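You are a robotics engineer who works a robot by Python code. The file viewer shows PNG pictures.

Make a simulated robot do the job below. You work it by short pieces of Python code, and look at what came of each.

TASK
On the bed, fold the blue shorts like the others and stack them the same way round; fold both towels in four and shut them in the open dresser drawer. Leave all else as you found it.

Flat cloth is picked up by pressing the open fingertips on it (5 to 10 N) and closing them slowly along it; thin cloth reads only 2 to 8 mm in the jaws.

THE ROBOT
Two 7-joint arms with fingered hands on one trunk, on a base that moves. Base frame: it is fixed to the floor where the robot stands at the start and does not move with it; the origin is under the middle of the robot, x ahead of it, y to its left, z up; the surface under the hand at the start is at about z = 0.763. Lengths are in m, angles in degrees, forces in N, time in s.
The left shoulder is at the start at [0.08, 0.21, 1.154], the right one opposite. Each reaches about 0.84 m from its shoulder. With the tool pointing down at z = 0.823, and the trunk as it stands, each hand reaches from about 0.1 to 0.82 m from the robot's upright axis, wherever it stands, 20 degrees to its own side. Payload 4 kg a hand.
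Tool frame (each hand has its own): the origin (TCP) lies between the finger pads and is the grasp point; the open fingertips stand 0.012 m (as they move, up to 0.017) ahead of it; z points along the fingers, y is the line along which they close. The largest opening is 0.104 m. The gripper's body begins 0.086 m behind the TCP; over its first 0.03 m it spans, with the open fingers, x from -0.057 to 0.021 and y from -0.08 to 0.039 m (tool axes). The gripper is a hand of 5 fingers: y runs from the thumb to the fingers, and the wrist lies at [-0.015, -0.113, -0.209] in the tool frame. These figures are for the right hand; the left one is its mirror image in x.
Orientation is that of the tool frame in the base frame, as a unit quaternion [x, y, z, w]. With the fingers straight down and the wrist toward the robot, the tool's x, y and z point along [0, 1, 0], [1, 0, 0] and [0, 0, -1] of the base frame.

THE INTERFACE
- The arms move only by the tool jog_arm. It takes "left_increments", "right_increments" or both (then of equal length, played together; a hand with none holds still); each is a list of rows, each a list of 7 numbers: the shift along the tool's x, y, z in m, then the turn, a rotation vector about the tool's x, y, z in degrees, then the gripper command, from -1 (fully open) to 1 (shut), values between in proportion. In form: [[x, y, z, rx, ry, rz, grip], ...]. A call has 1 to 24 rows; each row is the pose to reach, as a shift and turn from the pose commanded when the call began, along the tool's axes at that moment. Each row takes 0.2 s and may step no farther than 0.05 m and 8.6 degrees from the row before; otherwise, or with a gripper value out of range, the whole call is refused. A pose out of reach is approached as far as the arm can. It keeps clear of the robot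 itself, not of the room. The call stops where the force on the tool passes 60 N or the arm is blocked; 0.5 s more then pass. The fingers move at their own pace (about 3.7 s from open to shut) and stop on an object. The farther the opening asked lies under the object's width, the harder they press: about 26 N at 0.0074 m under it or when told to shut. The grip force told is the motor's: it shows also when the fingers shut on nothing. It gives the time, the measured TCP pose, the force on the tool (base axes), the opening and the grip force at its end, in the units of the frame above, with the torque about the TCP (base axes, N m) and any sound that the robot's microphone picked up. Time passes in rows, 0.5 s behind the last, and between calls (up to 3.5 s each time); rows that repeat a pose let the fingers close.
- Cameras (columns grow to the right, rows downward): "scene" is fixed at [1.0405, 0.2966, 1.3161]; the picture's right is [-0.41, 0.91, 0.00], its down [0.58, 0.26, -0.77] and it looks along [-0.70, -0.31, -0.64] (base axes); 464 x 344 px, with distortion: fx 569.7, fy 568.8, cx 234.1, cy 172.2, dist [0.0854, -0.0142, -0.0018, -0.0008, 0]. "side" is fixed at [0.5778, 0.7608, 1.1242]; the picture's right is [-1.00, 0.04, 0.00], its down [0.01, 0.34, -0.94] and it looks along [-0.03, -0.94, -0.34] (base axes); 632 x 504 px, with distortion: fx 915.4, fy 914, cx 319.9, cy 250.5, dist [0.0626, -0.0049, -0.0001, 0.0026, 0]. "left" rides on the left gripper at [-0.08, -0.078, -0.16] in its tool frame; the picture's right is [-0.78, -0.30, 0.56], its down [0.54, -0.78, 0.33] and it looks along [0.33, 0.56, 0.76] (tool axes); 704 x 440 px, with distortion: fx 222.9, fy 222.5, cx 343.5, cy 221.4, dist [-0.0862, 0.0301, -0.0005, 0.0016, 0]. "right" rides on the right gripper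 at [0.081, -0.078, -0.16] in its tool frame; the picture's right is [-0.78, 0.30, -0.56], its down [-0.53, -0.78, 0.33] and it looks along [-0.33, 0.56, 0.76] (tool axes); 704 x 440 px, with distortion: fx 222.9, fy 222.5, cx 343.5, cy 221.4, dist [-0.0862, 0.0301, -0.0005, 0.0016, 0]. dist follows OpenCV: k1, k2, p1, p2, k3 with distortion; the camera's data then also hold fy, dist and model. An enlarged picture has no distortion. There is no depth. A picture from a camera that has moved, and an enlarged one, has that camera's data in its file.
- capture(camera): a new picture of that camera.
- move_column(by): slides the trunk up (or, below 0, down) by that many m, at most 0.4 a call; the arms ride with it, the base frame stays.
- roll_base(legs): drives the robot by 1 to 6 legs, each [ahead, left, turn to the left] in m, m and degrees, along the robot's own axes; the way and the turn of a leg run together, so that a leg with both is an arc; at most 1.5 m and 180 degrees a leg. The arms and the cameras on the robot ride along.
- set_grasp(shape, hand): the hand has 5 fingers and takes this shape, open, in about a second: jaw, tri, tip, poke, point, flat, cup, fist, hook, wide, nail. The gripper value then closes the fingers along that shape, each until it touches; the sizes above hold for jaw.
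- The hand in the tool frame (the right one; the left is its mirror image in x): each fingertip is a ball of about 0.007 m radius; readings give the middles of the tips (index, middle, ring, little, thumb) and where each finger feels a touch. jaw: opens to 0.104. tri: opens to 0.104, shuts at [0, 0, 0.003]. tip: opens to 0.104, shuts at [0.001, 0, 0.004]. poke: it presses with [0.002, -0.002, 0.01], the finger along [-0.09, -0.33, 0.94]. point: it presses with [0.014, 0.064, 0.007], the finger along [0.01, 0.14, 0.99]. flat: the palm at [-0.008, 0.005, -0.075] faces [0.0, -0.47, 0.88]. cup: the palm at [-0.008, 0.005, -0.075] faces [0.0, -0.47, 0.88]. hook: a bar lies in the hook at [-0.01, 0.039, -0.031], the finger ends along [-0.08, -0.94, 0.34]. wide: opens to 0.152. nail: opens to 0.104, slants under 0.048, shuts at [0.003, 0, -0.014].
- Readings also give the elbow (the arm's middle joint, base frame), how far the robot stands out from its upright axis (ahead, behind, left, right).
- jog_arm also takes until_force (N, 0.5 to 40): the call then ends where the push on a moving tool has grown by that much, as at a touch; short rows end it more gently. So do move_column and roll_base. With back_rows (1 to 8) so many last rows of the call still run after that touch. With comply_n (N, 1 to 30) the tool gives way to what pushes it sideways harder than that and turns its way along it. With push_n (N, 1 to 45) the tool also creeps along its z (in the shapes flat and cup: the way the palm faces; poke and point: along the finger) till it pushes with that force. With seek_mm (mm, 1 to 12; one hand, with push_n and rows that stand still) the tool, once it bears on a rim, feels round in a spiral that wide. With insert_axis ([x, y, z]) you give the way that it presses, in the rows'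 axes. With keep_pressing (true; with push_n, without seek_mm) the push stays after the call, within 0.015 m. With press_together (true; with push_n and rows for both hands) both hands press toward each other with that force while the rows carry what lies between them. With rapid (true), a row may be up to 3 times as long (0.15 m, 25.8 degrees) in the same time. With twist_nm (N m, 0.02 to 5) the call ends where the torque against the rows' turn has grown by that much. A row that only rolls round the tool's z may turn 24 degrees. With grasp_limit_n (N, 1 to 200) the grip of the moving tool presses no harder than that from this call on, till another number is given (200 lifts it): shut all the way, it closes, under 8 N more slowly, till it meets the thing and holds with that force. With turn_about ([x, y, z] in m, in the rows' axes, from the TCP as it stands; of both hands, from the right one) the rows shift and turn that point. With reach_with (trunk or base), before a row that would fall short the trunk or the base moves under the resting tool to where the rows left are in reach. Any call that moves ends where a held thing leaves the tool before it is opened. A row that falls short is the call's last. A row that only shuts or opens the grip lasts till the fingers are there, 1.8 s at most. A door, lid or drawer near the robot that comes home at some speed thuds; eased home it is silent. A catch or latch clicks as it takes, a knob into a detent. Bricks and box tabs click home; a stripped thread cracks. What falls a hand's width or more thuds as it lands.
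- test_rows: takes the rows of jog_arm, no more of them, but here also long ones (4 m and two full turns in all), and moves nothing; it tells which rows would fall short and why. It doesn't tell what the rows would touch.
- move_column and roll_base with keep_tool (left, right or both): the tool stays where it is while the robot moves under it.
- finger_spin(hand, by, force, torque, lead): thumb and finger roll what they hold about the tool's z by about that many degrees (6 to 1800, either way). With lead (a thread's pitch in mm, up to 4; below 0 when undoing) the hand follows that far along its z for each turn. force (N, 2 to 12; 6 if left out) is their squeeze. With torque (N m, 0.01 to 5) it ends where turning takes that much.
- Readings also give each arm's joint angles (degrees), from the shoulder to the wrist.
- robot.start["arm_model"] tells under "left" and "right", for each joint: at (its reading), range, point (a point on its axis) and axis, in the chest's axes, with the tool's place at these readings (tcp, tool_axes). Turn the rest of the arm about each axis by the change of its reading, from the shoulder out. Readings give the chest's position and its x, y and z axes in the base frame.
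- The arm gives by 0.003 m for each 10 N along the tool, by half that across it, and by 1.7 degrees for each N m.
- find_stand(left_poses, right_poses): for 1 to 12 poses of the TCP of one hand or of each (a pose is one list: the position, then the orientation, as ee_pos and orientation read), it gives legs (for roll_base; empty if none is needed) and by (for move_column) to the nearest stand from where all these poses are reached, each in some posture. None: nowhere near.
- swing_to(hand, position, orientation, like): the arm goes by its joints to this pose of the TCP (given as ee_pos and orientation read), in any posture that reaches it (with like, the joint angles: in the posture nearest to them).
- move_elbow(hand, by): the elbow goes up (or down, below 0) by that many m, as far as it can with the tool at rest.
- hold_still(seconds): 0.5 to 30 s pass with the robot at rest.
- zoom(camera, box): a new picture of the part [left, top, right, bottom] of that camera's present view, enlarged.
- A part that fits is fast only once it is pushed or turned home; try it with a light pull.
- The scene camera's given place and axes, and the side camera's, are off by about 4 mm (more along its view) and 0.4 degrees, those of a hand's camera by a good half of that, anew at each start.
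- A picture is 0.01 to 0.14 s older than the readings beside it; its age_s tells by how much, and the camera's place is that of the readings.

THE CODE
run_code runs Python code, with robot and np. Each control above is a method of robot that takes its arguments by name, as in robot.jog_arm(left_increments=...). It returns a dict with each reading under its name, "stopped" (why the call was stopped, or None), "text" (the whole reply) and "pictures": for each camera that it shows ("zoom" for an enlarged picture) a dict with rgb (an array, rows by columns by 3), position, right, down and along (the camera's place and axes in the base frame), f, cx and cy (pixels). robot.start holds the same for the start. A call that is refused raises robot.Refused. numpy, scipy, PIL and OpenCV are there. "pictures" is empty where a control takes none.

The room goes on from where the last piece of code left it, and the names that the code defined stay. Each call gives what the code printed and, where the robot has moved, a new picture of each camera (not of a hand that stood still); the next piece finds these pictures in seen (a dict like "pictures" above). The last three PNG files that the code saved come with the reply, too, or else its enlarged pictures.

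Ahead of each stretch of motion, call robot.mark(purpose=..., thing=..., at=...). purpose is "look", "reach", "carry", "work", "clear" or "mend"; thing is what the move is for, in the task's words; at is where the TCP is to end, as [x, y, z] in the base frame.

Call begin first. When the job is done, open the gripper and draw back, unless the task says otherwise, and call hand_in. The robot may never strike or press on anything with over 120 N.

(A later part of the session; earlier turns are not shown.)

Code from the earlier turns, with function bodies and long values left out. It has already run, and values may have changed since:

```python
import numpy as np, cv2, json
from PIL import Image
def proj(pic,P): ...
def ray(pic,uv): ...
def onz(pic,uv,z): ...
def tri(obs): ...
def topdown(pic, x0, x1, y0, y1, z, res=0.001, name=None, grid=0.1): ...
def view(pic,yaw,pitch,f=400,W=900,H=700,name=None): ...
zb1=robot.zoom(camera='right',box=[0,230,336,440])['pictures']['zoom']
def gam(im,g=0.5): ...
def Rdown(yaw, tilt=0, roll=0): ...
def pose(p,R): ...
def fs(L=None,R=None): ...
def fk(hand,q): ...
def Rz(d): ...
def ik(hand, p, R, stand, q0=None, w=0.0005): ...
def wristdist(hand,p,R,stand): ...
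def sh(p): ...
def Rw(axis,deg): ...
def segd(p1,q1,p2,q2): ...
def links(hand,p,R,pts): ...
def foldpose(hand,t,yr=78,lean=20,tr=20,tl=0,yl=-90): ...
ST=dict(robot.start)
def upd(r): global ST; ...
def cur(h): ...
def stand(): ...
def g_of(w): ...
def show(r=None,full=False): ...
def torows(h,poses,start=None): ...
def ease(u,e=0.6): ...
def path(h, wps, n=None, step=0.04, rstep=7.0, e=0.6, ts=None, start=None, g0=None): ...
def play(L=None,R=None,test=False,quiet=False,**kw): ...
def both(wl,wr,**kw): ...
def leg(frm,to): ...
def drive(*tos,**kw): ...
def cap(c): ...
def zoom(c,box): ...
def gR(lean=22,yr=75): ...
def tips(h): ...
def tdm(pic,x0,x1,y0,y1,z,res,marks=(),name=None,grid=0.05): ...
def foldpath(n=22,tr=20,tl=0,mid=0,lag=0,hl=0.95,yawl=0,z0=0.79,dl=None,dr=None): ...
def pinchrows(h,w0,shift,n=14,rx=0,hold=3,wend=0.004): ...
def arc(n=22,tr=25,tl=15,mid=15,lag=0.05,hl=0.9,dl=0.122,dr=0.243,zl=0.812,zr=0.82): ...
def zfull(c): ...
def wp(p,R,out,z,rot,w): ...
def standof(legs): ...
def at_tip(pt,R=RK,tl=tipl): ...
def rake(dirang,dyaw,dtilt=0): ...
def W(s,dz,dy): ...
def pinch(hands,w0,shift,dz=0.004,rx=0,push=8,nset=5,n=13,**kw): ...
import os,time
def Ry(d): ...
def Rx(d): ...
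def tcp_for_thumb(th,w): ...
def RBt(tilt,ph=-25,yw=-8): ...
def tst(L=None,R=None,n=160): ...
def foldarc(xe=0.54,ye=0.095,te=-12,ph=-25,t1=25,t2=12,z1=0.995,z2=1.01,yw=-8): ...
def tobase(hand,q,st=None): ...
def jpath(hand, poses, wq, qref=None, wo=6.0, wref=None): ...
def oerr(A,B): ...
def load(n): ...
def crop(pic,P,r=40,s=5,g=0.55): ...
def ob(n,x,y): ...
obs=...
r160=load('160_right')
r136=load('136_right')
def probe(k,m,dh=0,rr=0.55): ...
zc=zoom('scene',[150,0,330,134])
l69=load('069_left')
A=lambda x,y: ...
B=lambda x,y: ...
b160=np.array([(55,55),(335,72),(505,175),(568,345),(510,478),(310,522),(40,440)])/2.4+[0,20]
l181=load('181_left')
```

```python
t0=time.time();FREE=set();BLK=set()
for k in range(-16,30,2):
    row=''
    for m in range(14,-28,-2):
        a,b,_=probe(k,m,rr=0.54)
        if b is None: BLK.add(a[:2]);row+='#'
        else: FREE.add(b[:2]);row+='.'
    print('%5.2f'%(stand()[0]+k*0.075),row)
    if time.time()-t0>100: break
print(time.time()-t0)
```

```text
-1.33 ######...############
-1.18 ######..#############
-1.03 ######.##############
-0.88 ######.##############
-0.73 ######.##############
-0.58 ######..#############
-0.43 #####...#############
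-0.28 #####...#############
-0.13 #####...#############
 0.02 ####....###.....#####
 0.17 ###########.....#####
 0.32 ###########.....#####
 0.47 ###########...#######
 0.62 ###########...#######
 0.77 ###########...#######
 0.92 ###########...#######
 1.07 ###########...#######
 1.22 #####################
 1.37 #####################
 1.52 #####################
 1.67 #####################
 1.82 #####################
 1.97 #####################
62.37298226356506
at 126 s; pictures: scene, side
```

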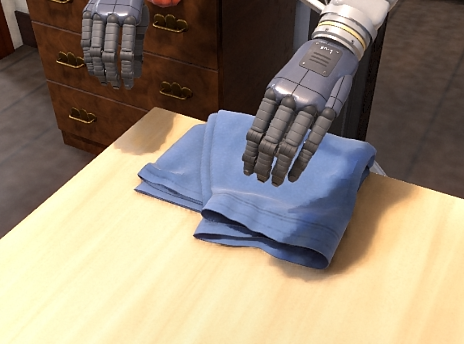

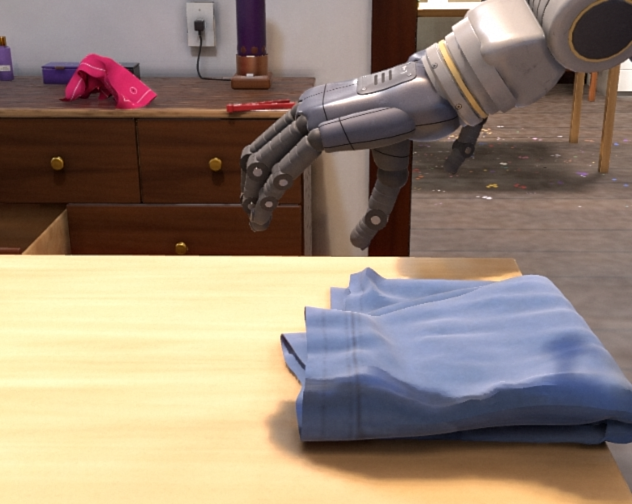

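```python
RLK=Rdown(14,tilt=-20)
pk=np.array([0.17,-0.31,0.74])
robot.mark(purpose='look',thing='passage between bed and chest of drawers',at=list(pk))
R=path('right',[(np.array([0.30,-0.27,0.88]),Rdown(16,tilt=0),None),(pk,RLK,None)],step=0.035)
pl,Rl=cur('left')
L=path('left',[(np.array([0.40,0.17,0.91]),RBt(35,-14,-3),None),(np.array([0.30,0.19,0.86]),RBt(45,-16,-3),g_of(0.08))],n=len(R))
s=tst(L,R);print(len(R),s)
if 'every row' in s:
    play(L,R)
    c=cap('right');print(c['position'],proj(c,[[0.257,-0.195,0.247],[-0.234,-0.335,0.3],[-0.234,-0.335,0.07],[0.348,-0.3,0.19]]).round())
```

```text
12 every row is in reach
t 129.0 stopped None base [-0.1347, 0.0091, -4.9] chest z 1.2228
  left [0.2994, 0.1891, 0.8589] F [-1.0, 1.9, 0.3] w 0.0803 gf 0.2 q [-54.6, -47.4, 30.6, 104.9, 53.8, 21.9, -14.8] elb [-0.162, 0.403, 1.033]
  right [0.1694, -0.3092, 0.7404] F [-1.3, -0.5, 1.8] w 0.05 gf 0.1 q [96.6, 50.5, -121.6, 102.2, 41.4, -58.0, 5.7] elb [-0.135, -0.441, 1.04]
   | left joints allow a turn about the tool's z of: [230.0, -20.0]
   | right joints allow a turn about the tool's z of: [110.0, -180.0]
   | stops so far: 1
[ 0.1328 -0.2364  0.9174] [[265. 193.]
 [150. 381.]
 [178. 336.]
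 [306. 201.]]
at 129 s; pictures: scene, right, left, side
```

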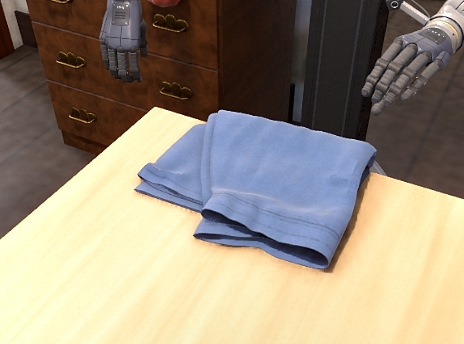

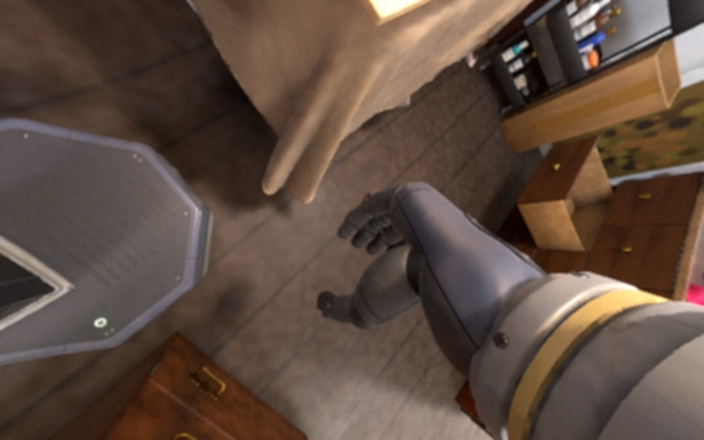

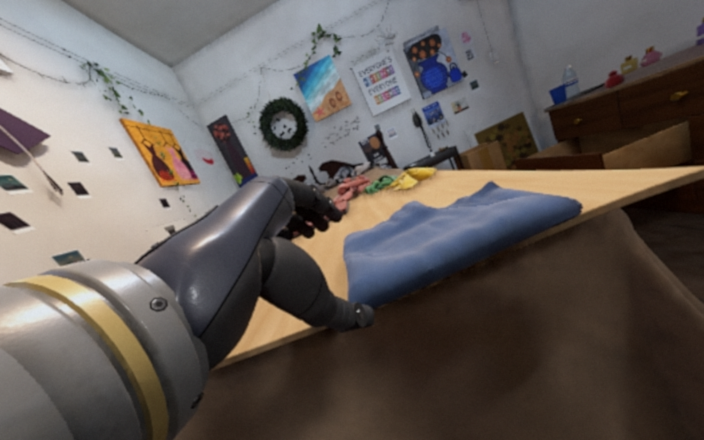

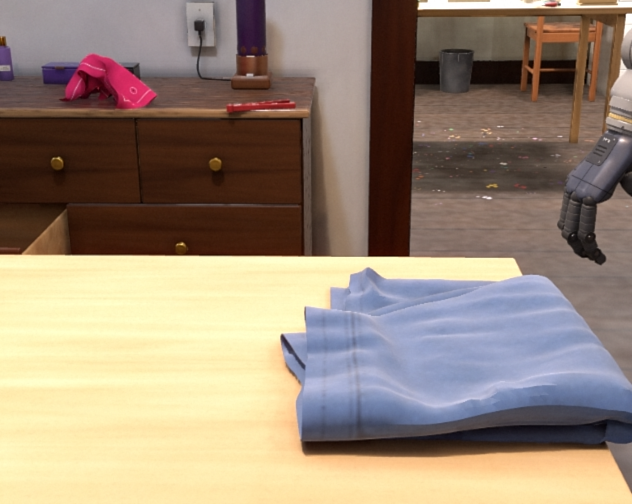

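```python
G1=zoom('right',[220,130,360,230]);G2=zoom('right',[110,310,270,440]);G3=zoom('right',[0,100,240,380]);GR=cap('right')
for n,g in zip('abc',(G1,G2,G3)): Image.fromarray(gam(cv2.resize(g['rgb'],None,fx=1.5,fy=1.5,interpolation=cv2.INTER_CUBIC),0.55)).save(n+'.png')
ZDR=zoom('right',[500,120,704,290])
```

```text
at 129 s; pictures: a.png, b.png, c.png
```

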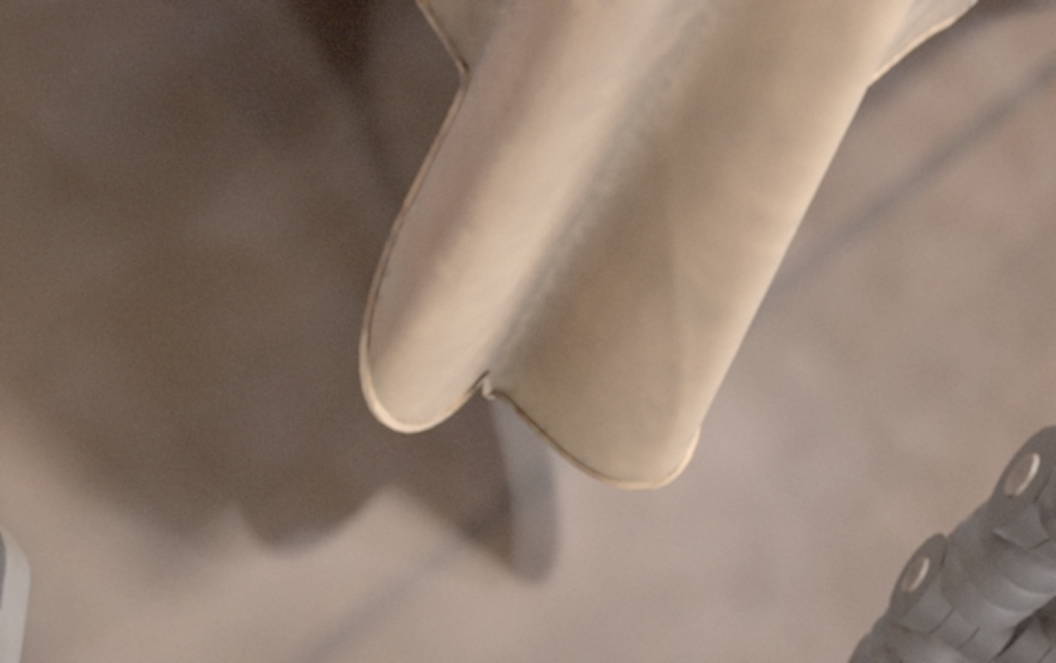

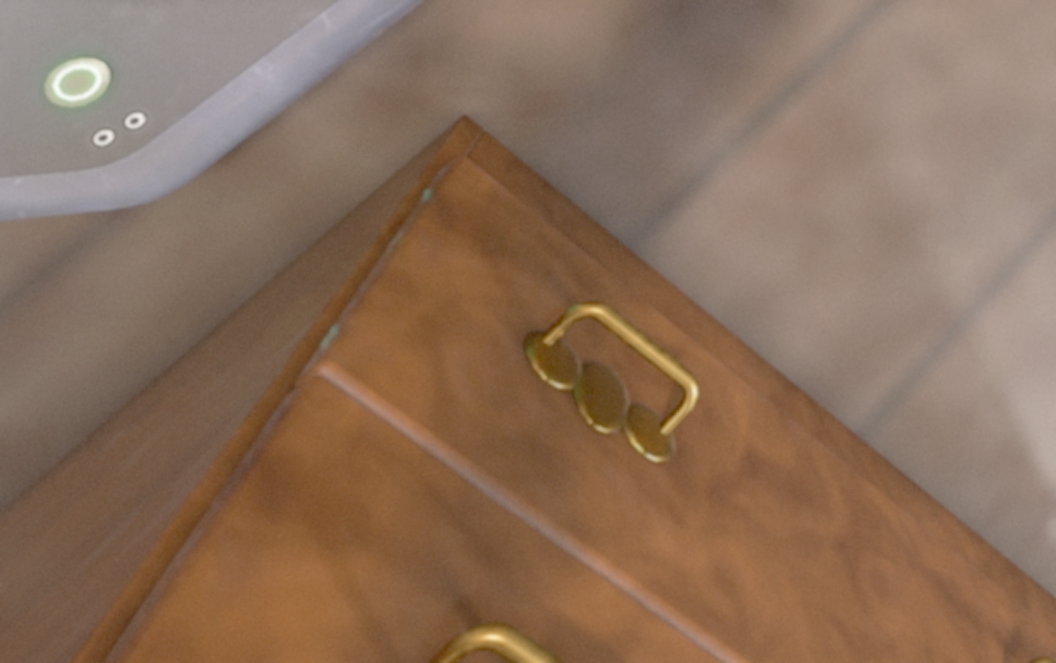

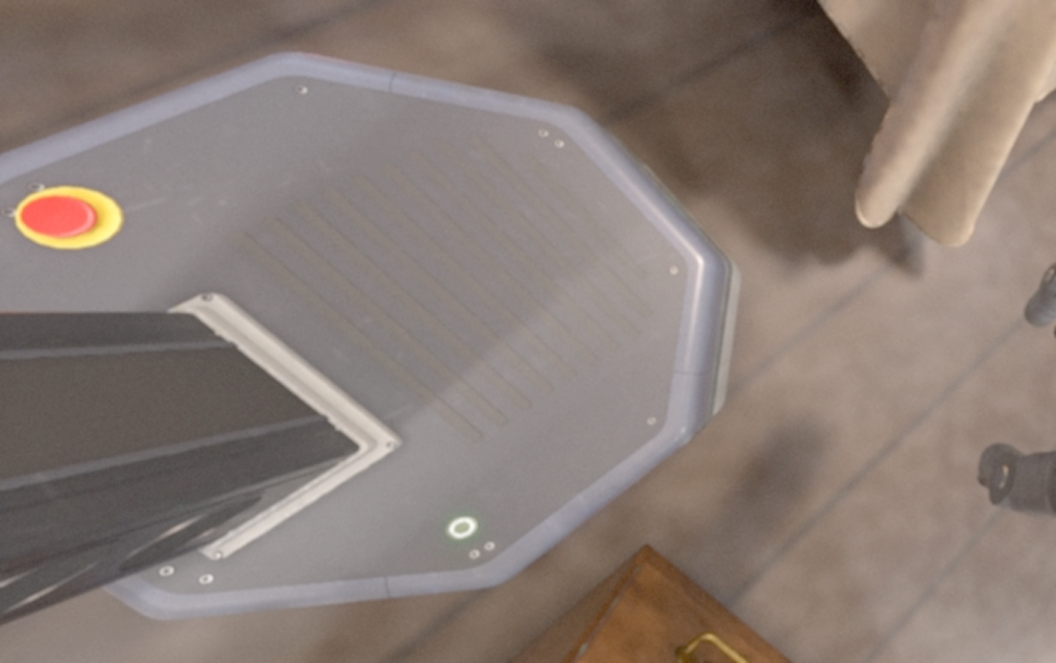

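```python
g=lambda G,x,y:(G,(x/1.5,y/1.5))
print('floor corner',onz(G2,[g(G2,465,116)[1]],0).round(3))
print('drawer top corner',tri([g(G2,320,368),A(748,105),B(318,238)]))
print('drawer bottom corner',tri([g(G2,468,157),A(562,343)]))
print('handle near',tri([g(G2,590,307),A(483,220),B(567,272)]))
print('flute1',tri([g(G1,385,418)]+obs))
print('screw',tri([g(G3,559,143),(zb1,proj(zb1,[0.2115,0.0742,0.2418])[0])]))
zt=0.2418
S=stand();toB=lambda P:((P-[S[0],S[1],0])@Rz(S[2]))[:,:2].round(3).tolist()
# screws are symmetric: find plate height from symmetry
for z in (0.22,0.23,0.24,0.25,0.26):
    print(z,toB(onz(G3,np.array([(559,143),(543,133),(674,270),(304,90),(651,421),(489,546)])/1.5,z)))
for z in (0.2,0.22): print('outline',z,toB(onz(G3,np.array([(290,52),(580,108),(728,260),(700,432),(500,585),(160,619)])/1.5,z)))
for z in (0.05,0.1): print('bumper',z,toB(onz(G3,np.array([(739,265),(722,410)])/1.5,z)))
fl1=np.array([(462,75),(420,170),(375,275),(360,360),(375,410),(405,432),(440,420),(480,385),(500,397),(560,455),(620,487),(670,480),(698,440)])/1.5
for z in (0.2,0.247): print('flute',z,onz(G1,fl1,z)[:,:2].round(3).tolist())
```

```text
floor corner [[-0.254 -0.328  0.   ]]
drawer top corner (array([-0.23378378, -0.33542155,  0.29911507]), array([0.0004, 0.0026, 0.0027]))
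drawer bottom corner (array([-0.23383517, -0.33720768,  0.09310984]), array([0.0031, 0.0031]))
handle near (array([-0.21277882, -0.43700263,  0.18988289]), array([0.0014, 0.0029, 0.0039]))
flute1 (array([ 0.25774892, -0.19525658,  0.24808556]), array([0.0036, 0.0045, 0.0047, 0.0021, 0.0018, 0.0025, 0.001 , 0.0043]))
screw (array([0.13582157, 0.09857499, 0.11856893]), array([0.0577, 0.0577]))
0.22 [[0.215, 0.081], [0.211, 0.097], [0.21, -0.091], [0.091, 0.217], [0.087, -0.213], [-0.084, -0.216]]
0.23 [[0.216, 0.077], [0.212, 0.092], [0.211, -0.093], [0.094, 0.21], [0.09, -0.213], [-0.079, -0.216]]
0.24 [[0.217, 0.072], [0.213, 0.087], [0.213, -0.095], [0.096, 0.204], [0.093, -0.213], [-0.073, -0.216]]
0.25 [[0.218, 0.068], [0.214, 0.083], [0.214, -0.097], [0.099, 0.198], [0.096, -0.213], [-0.068, -0.216]]
0.26 [[0.219, 0.064], [0.215, 0.078], [0.215, -0.099], [0.102, 0.191], [0.099, -0.213], [-0.063, -0.216]]
outline 0.2 [[0.1, 0.263], [0.253, 0.112], [0.259, -0.112], [0.107, -0.257], [-0.114, -0.254], [-0.266, -0.1]]
outline 0.22 [[0.105, 0.249], [0.254, 0.103], [0.26, -0.115], [0.112, -0.256], [-0.103, -0.253], [-0.251, -0.103]]
bumper 0.05 [[0.26, -0.103], [0.109, -0.259]]
bumper 0.1 [[0.262, -0.11], [0.119, -0.257]]
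flute 0.2 [[0.418, -0.094], [0.368, -0.116], [0.315, -0.141], [0.281, -0.166], [0.269, -0.188], [0.272, -0.205], [0.289, -0.211], [0.316, -0.211], [0.319, -0.222], [0.321, -0.262], [0.333, -0.294], [0.355, -0.31], [0.382, -0.305]]
flute 0.247 [[0.399, -0.103], [0.352, -0.124], [0.303, -0.147], [0.271, -0.171], [0.26, -0.191], [0.263, -0.207], [0.279, -0.213], [0.304, -0.213], [0.307, -0.223], [0.309, -0.261], [0.32, -0.291], [0.341, -0.305], [0.365, -0.3]]
at 129 s; pictures: none, as the robot has not moved
```

```python
def RH(h,tilt,ph=12,yaw=-2): return Rdown(yaw,tilt=tilt)@Ry(-ph if h=='left' else ph)
def tcp_thumb(R,th,w): return np.array(th)+R[:,1]*(w/2+0.007)-R[:,2]*0.003
xedge=lambda y:0.3345+(y+0.171)*(0.3805-0.3345)/(0.544+0.171)
print(xedge(0.165),xedge(-0.02))
RL_,RR_=RH('left',58),RH('right',58)
pL0=tcp_thumb(RL_,[0.300,0.165,0.752],0.08);pR0=tcp_thumb(RR_,[0.295,-0.02,0.752],0.08)
robot.mark(purpose='reach',thing='blue shorts',at=list(pL0))
R=path('right',[(np.array([0.225,-0.17,0.785]),Rdown(8,tilt=22)@Ry(6),g_of(0.08)),(pR0+[-0.035,-0.01,0.003],RR_,None),(pR0,RR_,None)],step=0.03)
L=path('left',[(pL0+[-0.012,0.005,0.02],RL_,g_of(0.08)),(pL0,RL_,None)],n=len(R))
s=tst(L,R,n=300);print(len(R),s)
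if 'every row' in s:
    play(L,R);print(tips('left').round(3),tips('right').round(3))
    zl=zoom('left',[280,150,620,360]);zr=zoom('right',[80,150,420,360])
```

```text
0.35611678321678325 0.34421468531468535
16 right hand would fall short: row 7, 8, 9, 10, 11, 12, 13, 14, 15, 16 (row 7: joint 1, 3 at its end (1 is at the shoulder); short by 0.006 m and 2.0 degrees; another posture of the arm reaches the last pose; with reach_with the robot looks for a place from which the rows are in reach)
at 129 s; pictures: scene, side
```

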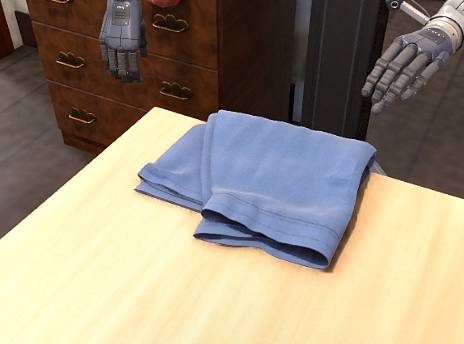

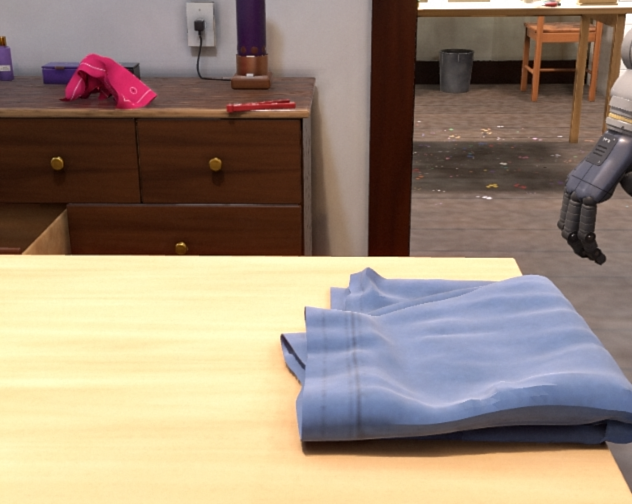

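```python
for q0 in ([60,55,-100,90,60,-40,0],[20,-40,0,90,0,40,0]):
    q,e,a,P=ik('right',pR0,RR_,stand(),np.array(q0,float));print(q.round(),round(e,4),P[3].round(2))
cands=[]
for mid,tl,yw in [((0.24,-0.14,0.80),0,10),((0.26,-0.08,0.83),10,10),((0.27,-0.06,0.84),25,5),((0.25,-0.12,0.82),10,25)]:
    R=path('right',[(np.array(mid),Rdown(yw,tilt=tl)@Ry(10),g_of(0.08)),(pR0+[-0.02,-0.005,0.015],RR_,None),(pR0,RR_,None)],step=0.03)
    s=tst(None,R,n=200);print(mid,tl,len(R),s)
    J,Q=jpath('right',R,[.01]*7,qref=[70,0,0,0,0,0,0],wref=[.03,0,0,0,0,0,0]);print('   j',round(oerr(J,R)),Q[-1].round(),tst(None,J,n=200))
```

```text
[  73.   14. -137.   70.   71.   57.  -43.] 0.0 [-0.07 -0.29  0.93]
[ 30. -17. -49.  70.   6.  38. -12.] 0.0 [-0.17 -0.16  0.94]
(0.24, -0.14, 0.8) 0 19 every row is in reach
   j 1 [  70.   14. -136.   70. -107.  -59.  136.] every row is in reach
(0.26, -0.08, 0.83) 10 20 every row is in reach
   j 1 [  70.   14. -136.   70. -107.  -59.  136.] every row is in reach
(0.27, -0.06, 0.84) 25 18 every row is in reach
   j 1 [  70.   14. -136.   70. -107.  -59.  136.] every row is in reach
(0.25, -0.12, 0.82) 10 19 every row is in reach
   j 1 [  70.   14. -136.   70. -107.  -59.  136.] every row is in reach
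at 129 s; pictures: scene, side
```

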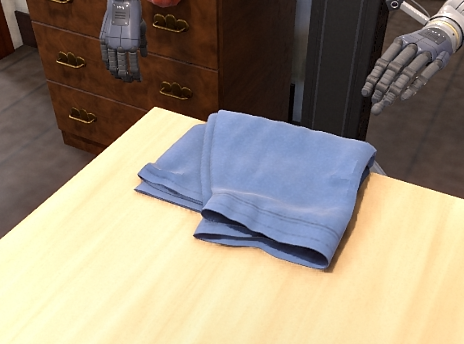

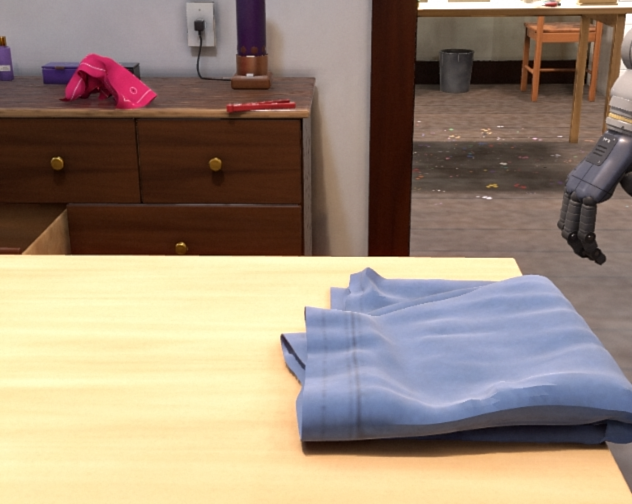

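```python
R=path('right',[(np.array([0.24,-0.14,0.80]),Rdown(10,tilt=0)@Ry(10),g_of(0.08)),(pR0+[-0.02,-0.005,0.015],RR_,None),(pR0,RR_,None)],step=0.03)
L=path('left',[(pL0+[-0.012,0.005,0.02],RL_,g_of(0.08)),(pL0,RL_,None)],n=len(R))
s=tst(L,R,n=300);print(len(R),s)
if 'every row' in s:
    play(L,R);print(tips('left').round(3),tips('right').round(3))
    zl=zoom('left',[280,150,620,360]);zr=zoom('right',[80,150,420,360])
```

```text
19 every row is in reach
t 133.2 stopped None base [-0.1347, 0.0091, -4.9] chest z 1.223
  left [0.3232, 0.1652, 0.7934] F [-1.4, -0.1, 0.5] w 0.0803 gf 0.1 q [-59.7, -31.5, 27.0, 78.7, 42.7, 47.2, -12.8] elb [-0.117, 0.359, 0.977]
  right [0.3167, -0.0205, 0.7921] F [-0.8, -1.3, 0.3] w 0.0792 gf 0.0 q [53.1, 19.7, -130.8, 70.1, -96.2, -66.0, 134.6] elb [-0.023, -0.315, 0.945]
   | left joints allow a turn about the tool's z of: [110.0, -140.0]
   | right joints allow a turn about the tool's z of: [270.0, -320.0]
   | stops so far: 1
[[0.35  0.158 0.832]
 [0.353 0.175 0.83 ]
 [0.354 0.192 0.83 ]
 [0.346 0.209 0.836]
 [0.3   0.165 0.752]] [[ 0.344 -0.014  0.831]
 [ 0.347 -0.031  0.829]
 [ 0.347 -0.048  0.83 ]
 [ 0.337 -0.067  0.834]
 [ 0.294 -0.02   0.75 ]]
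at 133 s; pictures: scene, right, left, side, 867_zoom.png, 868_zoom.png
```

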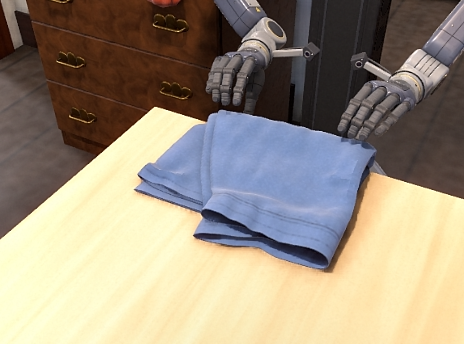

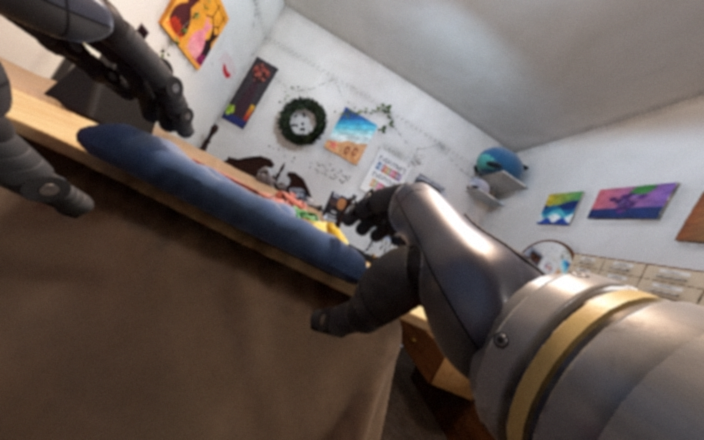

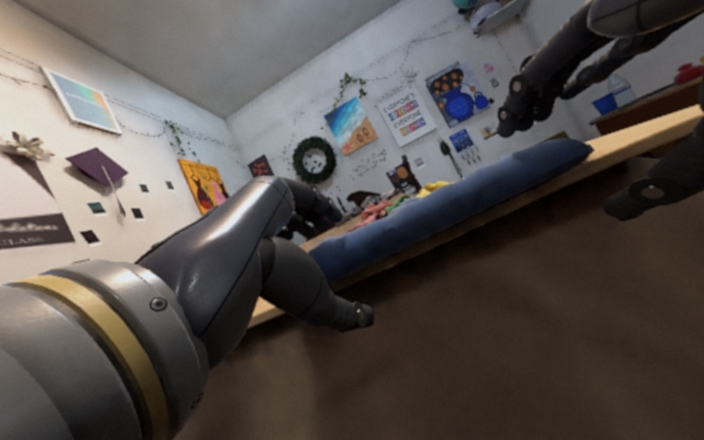

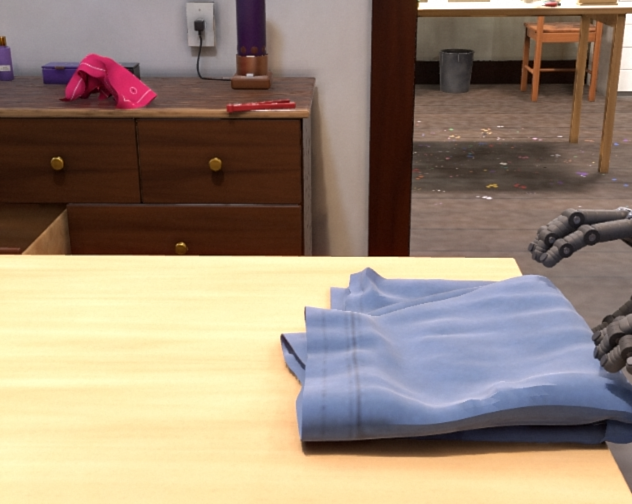

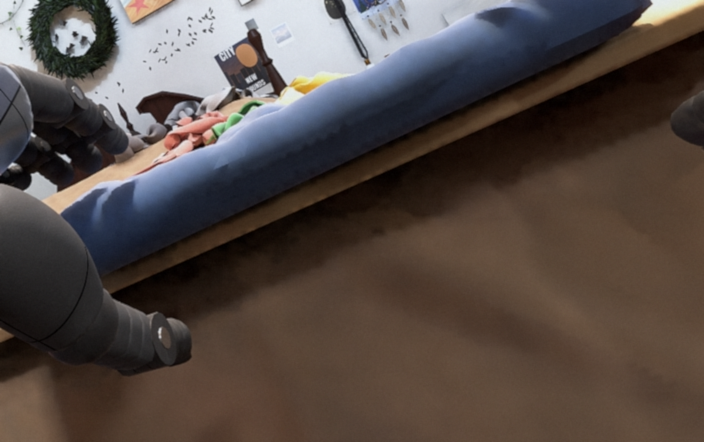

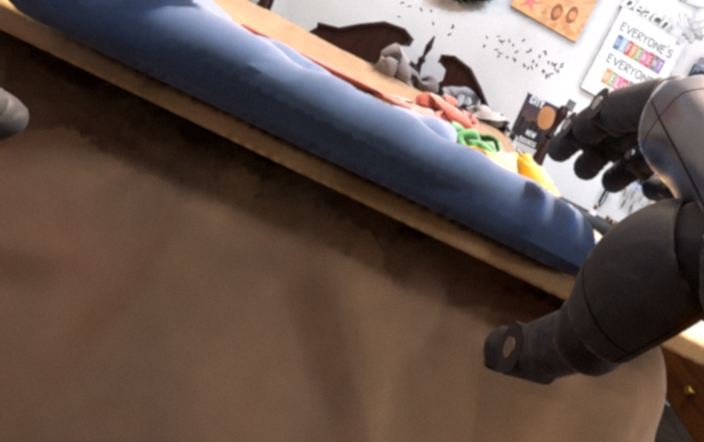

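```python
l309=load('309_left')
print('nose',onz(l309,[(460,424),(540,399),(636,374),(639,347)],0.785).round(3).tolist())
print('edge',onz(l309,[(250,437),(305,422),(660,320),(700,315)],0.774).round(3).tolist())
print('ends',tri([(seen['left'],(592,150)),(l309,(638,370))]),tri([(seen['right'],(79,133)),(seen['side'],(640,432))]))
```

```text
nose [[0.32, 0.088, 0.785], [0.32, 0.016, 0.785], [0.32, -0.052, 0.785], [0.336, -0.065, 0.785]]
edge [[0.368, 0.328, 0.774], [0.363, 0.247, 0.774], [0.342, -0.093, 0.774], [0.34, -0.113, 0.774]]
ends (array([ 0.32645994, -0.05214779,  0.78917138]), array([0.0008, 0.0008])) (array([0.33805815, 0.21178764, 0.79016707]), array([0.0003, 0.0003]))
at 133 s; pictures: none, as the robot has not moved
```

```python
def scoop(R,y,pts):
    ws=[0.066,0.03,0.008]
    wp=[(tcp_thumb(R,[x,y,z],w),R,g_of(w)) for (x,z),w in zip(pts,ws)]
    return wp+[(None,None,1.0)]
ts=[4,11,16,19]
L=path('left',scoop(RL_,0.171,[(0.344,0.755),(0.347,0.779),(0.353,0.784)]),n=19,ts=ts,e=0)
R=path('right',scoop(RR_,-0.018,[(0.333,0.755),(0.337,0.780),(0.348,0.785)]),n=19,ts=ts,e=0)
for P in (L,R): P[-3:]=[(p,R_,1.0) for p,R_,g_ in P[-3:]]
s=tst(L,R);print(s)
if 'every row' in s:
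    r=play(L,R)
    robot.mark(purpose='carry',thing='blue shorts',at=[1.02,0.19,0.83])
    pl,Rl=cur('left');pr,Rr=cur('right')
    play(path('left',[(pl+[0.012,0,0.06],None,None)],n=5),path('right',[(pr+[0.012,0,0.06],None,None)],n=5))
    zl=zoom('left',[280,150,620,360]);zs=zoom('side',[400,220,632,460])
```

```text
every row is in reach
t 139.2 stopped None base [-0.1347, 0.0091, -4.9] chest z 1.2235
  left [0.3559, 0.1707, 0.7953] F [-0.3, 1.0, 0.4] w 0.0083 gf 26.2 q [-64.5, -27.8, 36.1, 75.6, 39.3, 43.2, -9.8] elb [-0.101, 0.348, 0.966]
  right [0.3451, -0.0171, 0.7976] F [-15.7, -3.5, 2.4] w 0.0261 gf 4.9 q [49.0, 17.1, -118.9, 68.5, -99.2, -58.7, 134.7] elb [-0.027, -0.3, 0.94]
   | left_mean force: [-0.07, 1.17, 0.38]
   | right_mean force: [-15.9, -3.55, 2.58]
   | right_touch: [-, -, -, -, [-0.0069, -0.0215, 0.0099]]
   | left joints allow a turn about the tool's z of: [110.0, -140.0]
   | right joints allow a turn about the tool's z of: [90.0, -320.0]
   | stops so far: 1
t 141.5 stopped None base [-0.1348, 0.0091, -4.9] chest z 1.2231
  left [0.3674, 0.1708, 0.8551] F [-1.4, -0.3, -1.4] w 0.0083 gf 26.2 q [-60.3, -31.0, 36.8, 89.8, 43.6, 32.4, -15.6] elb [-0.117, 0.355, 0.974]
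  right [0.362, -0.0191, 0.8557] F [0.4, -0.2, -1.7] w 0.0149 gf 18.4 q [53.9, 19.8, -119.5, 80.6, -93.8, -53.9, 124.4] elb [-0.028, -0.314, 0.944]
   | left joints allow a turn about the tool's z of: [90.0, -140.0]
   | right joints allow a turn about the tool's z of: [240.0, -140.0]
   | stops so far: 1
at 142 s; pictures: scene, right, left, side, 873_zoom.png, 874_zoom.png
```

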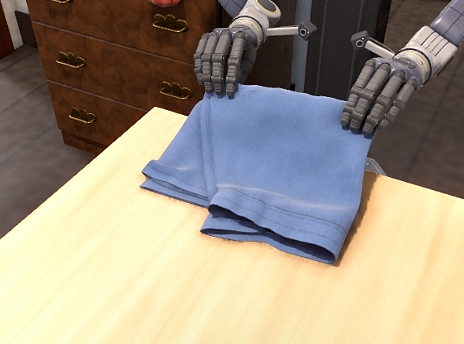

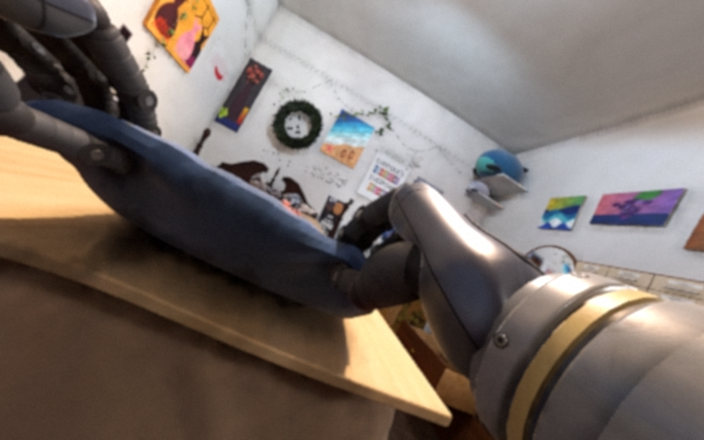

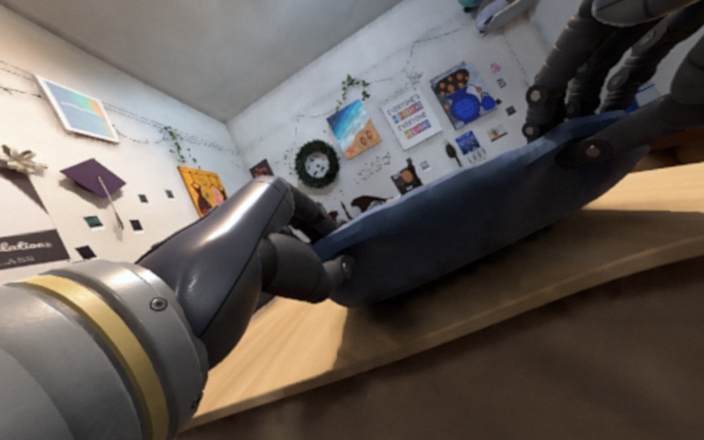

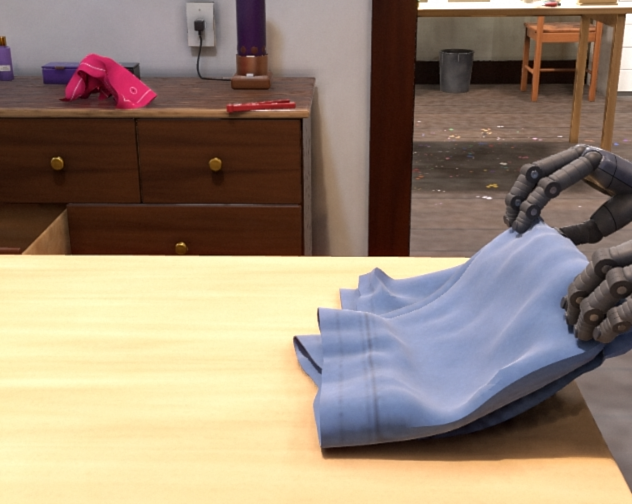

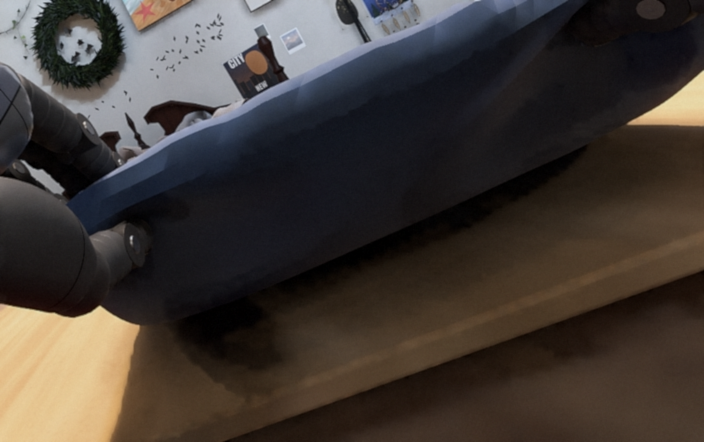

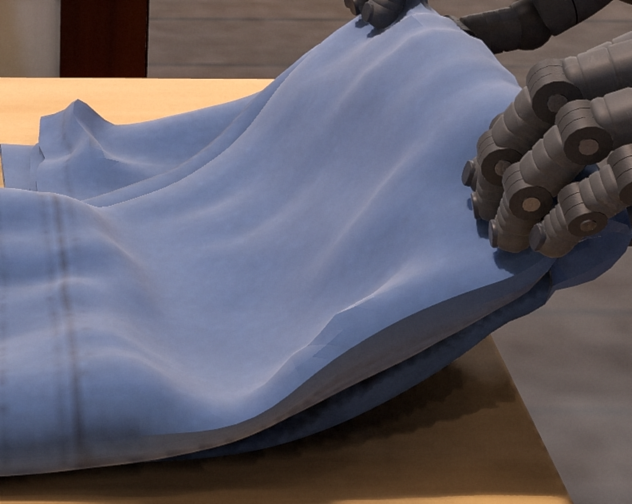

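```python
print(ST['left_fingertips'],ST['right_fingertips'])
pl,Rl=cur('left');pr,Rr=cur('right');HS=np.linalg.norm(pl-pr)/2;print(HS)
def pair(c,yaw,tilt,ph=12,hs=None):
    hs=hs or HS;v=Rz(yaw)@[0,1,0]
    return (np.array(c)+hs*v,RH('left',tilt,ph,yaw),None),(np.array(c)-hs*v,RH('right',tilt,ph,yaw),None)
def pairpath(ws,**kw):
    W=[pair(*w) for w in ws];return both([w[0] for w in W],[w[1] for w in W],**kw)
for tl,xx in [(35,0.45),(45,0.45),(25,0.45),(35,0.5)]:
    L,R=pairpath([((0.41,0.074,0.95),-2,50),((0.45,0.06,1.05),-3,(50+tl)/2),((xx,-0.035,1.115),-5,tl)],step=0.028)
    print(tl,xx,len(L),tst(L,R,n=170))
    JL,QL=jpath('left',L,[.01]*7,qref=[-20,0,0,0,0,0,0],wref=[.03,0,0,0,.04,0,0]);JR,QR=jpath('right',R,[.01]*7,qref=[30,0,0,0,0,0,0],wref=[.02,0,0,0,.0,0,0])
    print('   j',round(oerr(JL,L)),round(oerr(JR,R)),QL[-1].round(),QR[-1].round(),tst(JL,JR,n=170))
```

```text
[[-0.0031, 0.0147, 0.0036], [0.0113, 0.0123, 0.0034], [0.0281, 0.0085, 0.0003], [0.0419, 0.0098, -0.0123], [-0.0009, -0.0043, -0.0002]] [[0.0064, 0.013, 0.0042], [-0.0117, 0.015, 0.0037], [-0.0274, 0.0117, -0.0001], [-0.043, 0.013, -0.0121], [0.0012, -0.0066, 0.0011]]
0.09498885460936983
35 0.45 15 every row is in reach
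   j 7 0 [-20.  33.  14. 113.  -1. -72.   3.] [ 40.  67. -75. 112.  13. -67.  67.] every row is in reach
45 0.45 15 every row is in reach
   j 7 1 [-20.  24.  13. 115.   0. -56.   3.] [ 44.  70. -88. 114.  -3. -61.  83.] every row is in reach
25 0.45 15 every row is in reach
   j 6 0 [-19.  42.  14. 108.  -2. -86.   3.] [ 37.  71. -69. 107.  28. -73.  62.] every row is in reach
35 0.5 15 every row is in reach
   j 7 0 [-21.  39.  17. 102.   0. -67.  -1.] [ 37.  73. -77. 101.  16. -59.  70.] every row is in reach
at 142 s; pictures: scene, side
```

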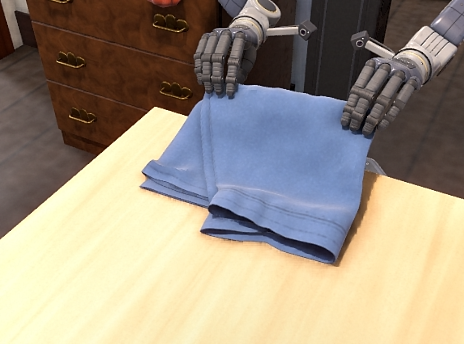

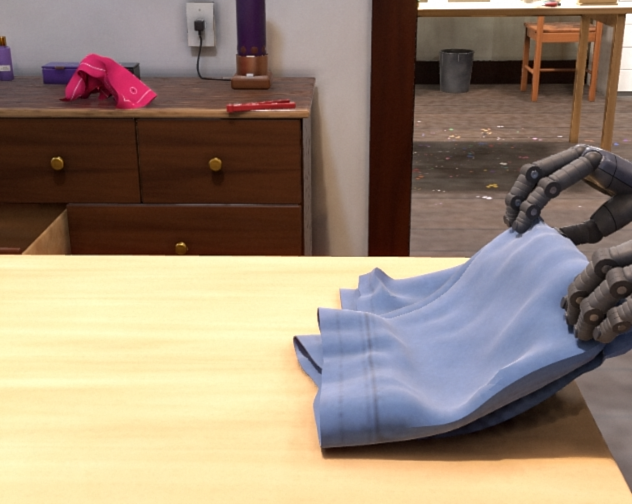

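```python
L,R=pairpath([((0.41,0.074,0.95),-2,50),((0.45,0.06,1.05),-3,42),((0.45,-0.035,1.115),-5,35)],step=0.024)
JL,QL=jpath('left',L,[.01]*7,qref=[-20,0,0,0,0,0,0],wref=[.03,0,0,0,.04,0,0]);JR,QR=jpath('right',R,[.01]*7,qref=[30,0,0,0,0,0,0],wref=[.02,0,0,0,.0,0,0])
s=tst(JL,JR);print(s)
if 'every row' in s: play(JL,JR)
```

```text
every row is in reach
t 146.9 stopped None base [-0.1347, 0.0091, -4.9] chest z 1.2235
  left [0.457, 0.0604, 1.1153] F [-0.4, 1.1, -2.1] w 0.0043 gf 26.1 q [1.4, 32.2, -12.4, 113.7, 3.1, -71.9, 15.2] elb [0.108, 0.204, 0.959]
  right [0.4422, -0.1311, 1.1146] F [-0.6, 0.8, -1.6] w 0.0059 gf 25.8 q [33.4, 51.5, -60.3, 112.6, 8.8, -70.5, 49.5] elb [0.098, -0.366, 1.029]
   | left joints allow a turn about the tool's z of: [220.0, -200.0]
   | right joints allow a turn about the tool's z of: [200.0, -220.0]
   | stops so far: 1
at 147 s; pictures: scene, right, left, side
```

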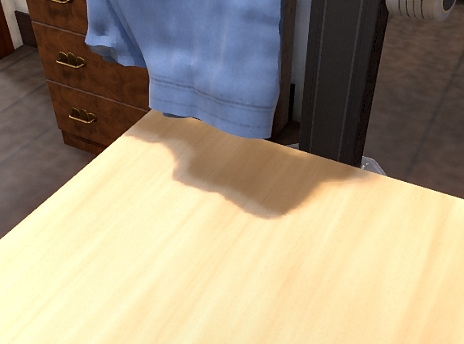

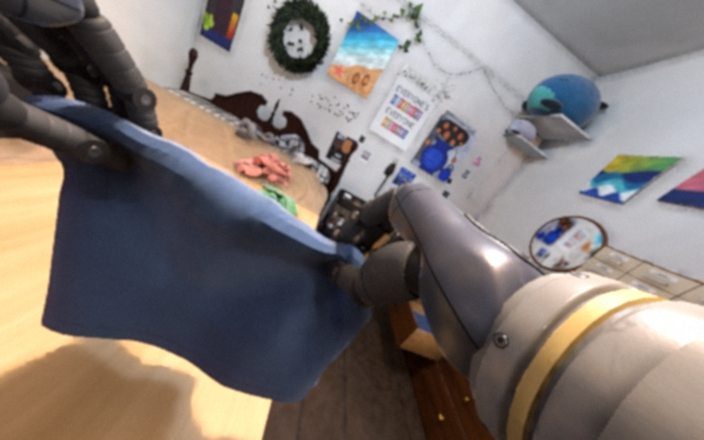

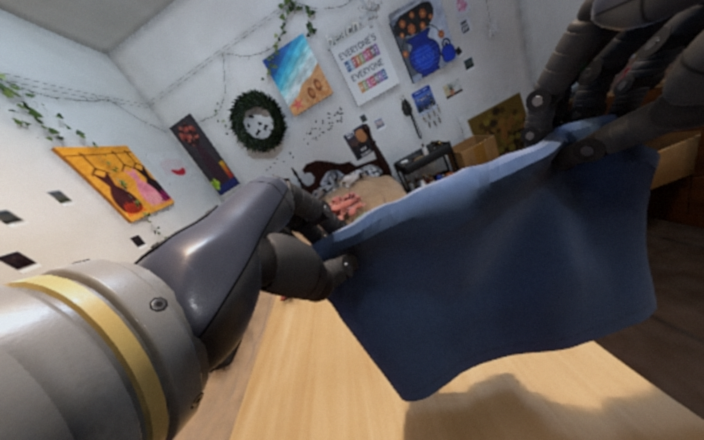

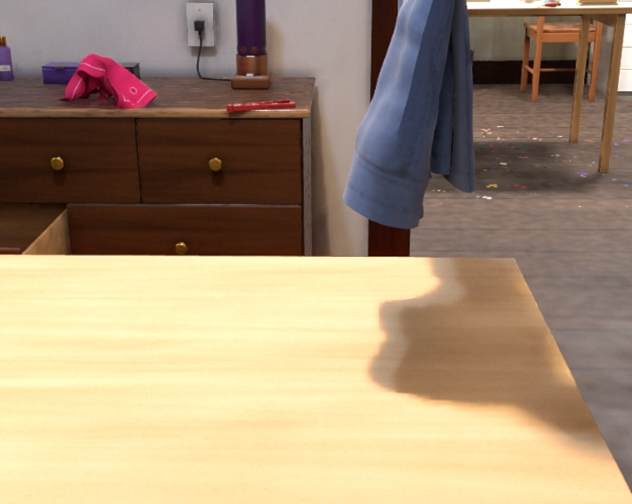

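```python
gn=Rz(16)@[1,0,0];gt=Rz(16)@[0,-1,0]
def gpos(n,t,h=16): p=n*gn+t*gt;return (p[0],p[1],h)
def gnow(): s=stand();p=np.array([s[0],s[1],0]);return round(p@gn,4),round(p@gt,4),s[2]
robot.mark(purpose='carry',thing='blue shorts',at=[1.02,0.19,0.83])
drive(gpos(-0.05,0.085));print(gnow())
```

```text
t 149.4 stopped None base [-0.0204, -0.1014, 16.2] chest z 1.2234
  left [0.5105, 0.1577, 1.1151] F [-1.3, 0.0, -1.3] w 0.0043 gf 25.7 q [1.4, 32.3, -12.3, 113.5, 3.4, -71.8, 15.2] elb [0.132, 0.168, 0.96]
  right [0.5644, -0.0266, 1.1137] F [-0.4, -1.8, -2.1] w 0.0059 gf 26.0 q [33.4, 51.5, -60.3, 112.5, 8.8, -70.5, 49.5] elb [0.325, -0.368, 1.029]
   | stops so far: 1
(np.float64(-0.0476), np.float64(0.0918), 16.2)
at 150 s; pictures: scene, right, left, side
```

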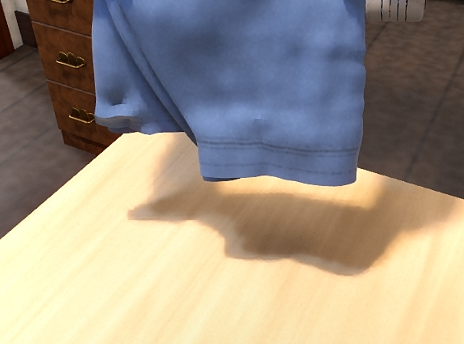

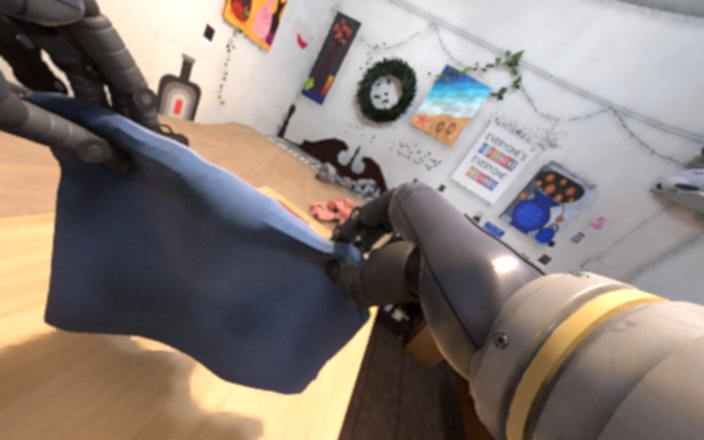

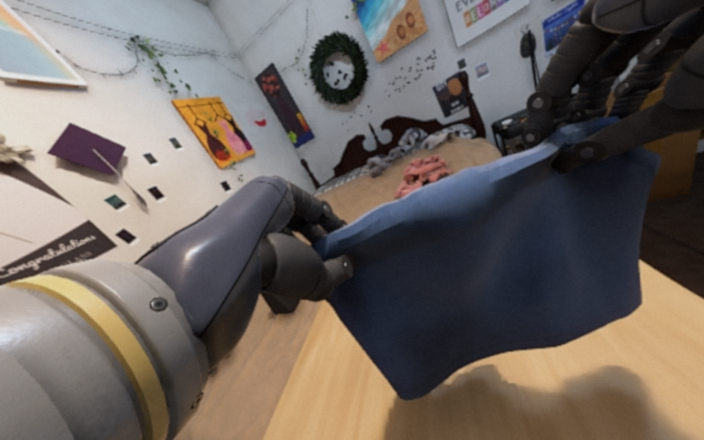

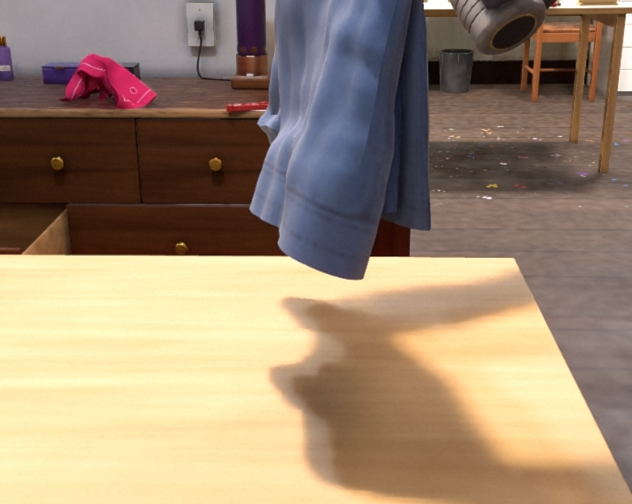

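```python
r=drive(gpos(-0.049,0.19));print(gnow())
```

```text
t 154.6 stopped stopped in leg 1: the robot was blocked (the scanner: something stands in the base's way); the commanded pose is now the measured one base [-0.0121, -0.1416, 16.1] chest z 1.2234
  left [0.521, 0.1159, 1.1151] F [-1.2, 0.5, -0.8] w 0.0043 gf 25.8 q [1.4, 32.3, -12.3, 113.5, 3.3, -71.6, 15.3] elb [0.143, 0.126, 0.959]
  right [0.5745, -0.0683, 1.1138] F [2.0, -1.9, -0.7] w 0.0059 gf 26.0 q [33.5, 51.4, -60.3, 112.5, 8.7, -70.3, 49.5] elb [0.335, -0.41, 1.029]
   | stops so far: 2
   | stopped in leg 1: the robot was blocked (the scanner: something stands in the base's way); the commanded pose is now the measured one
(np.float64(-0.0507), np.float64(0.1328), 16.1)
at 155 s; pictures: scene, right, left, side
```

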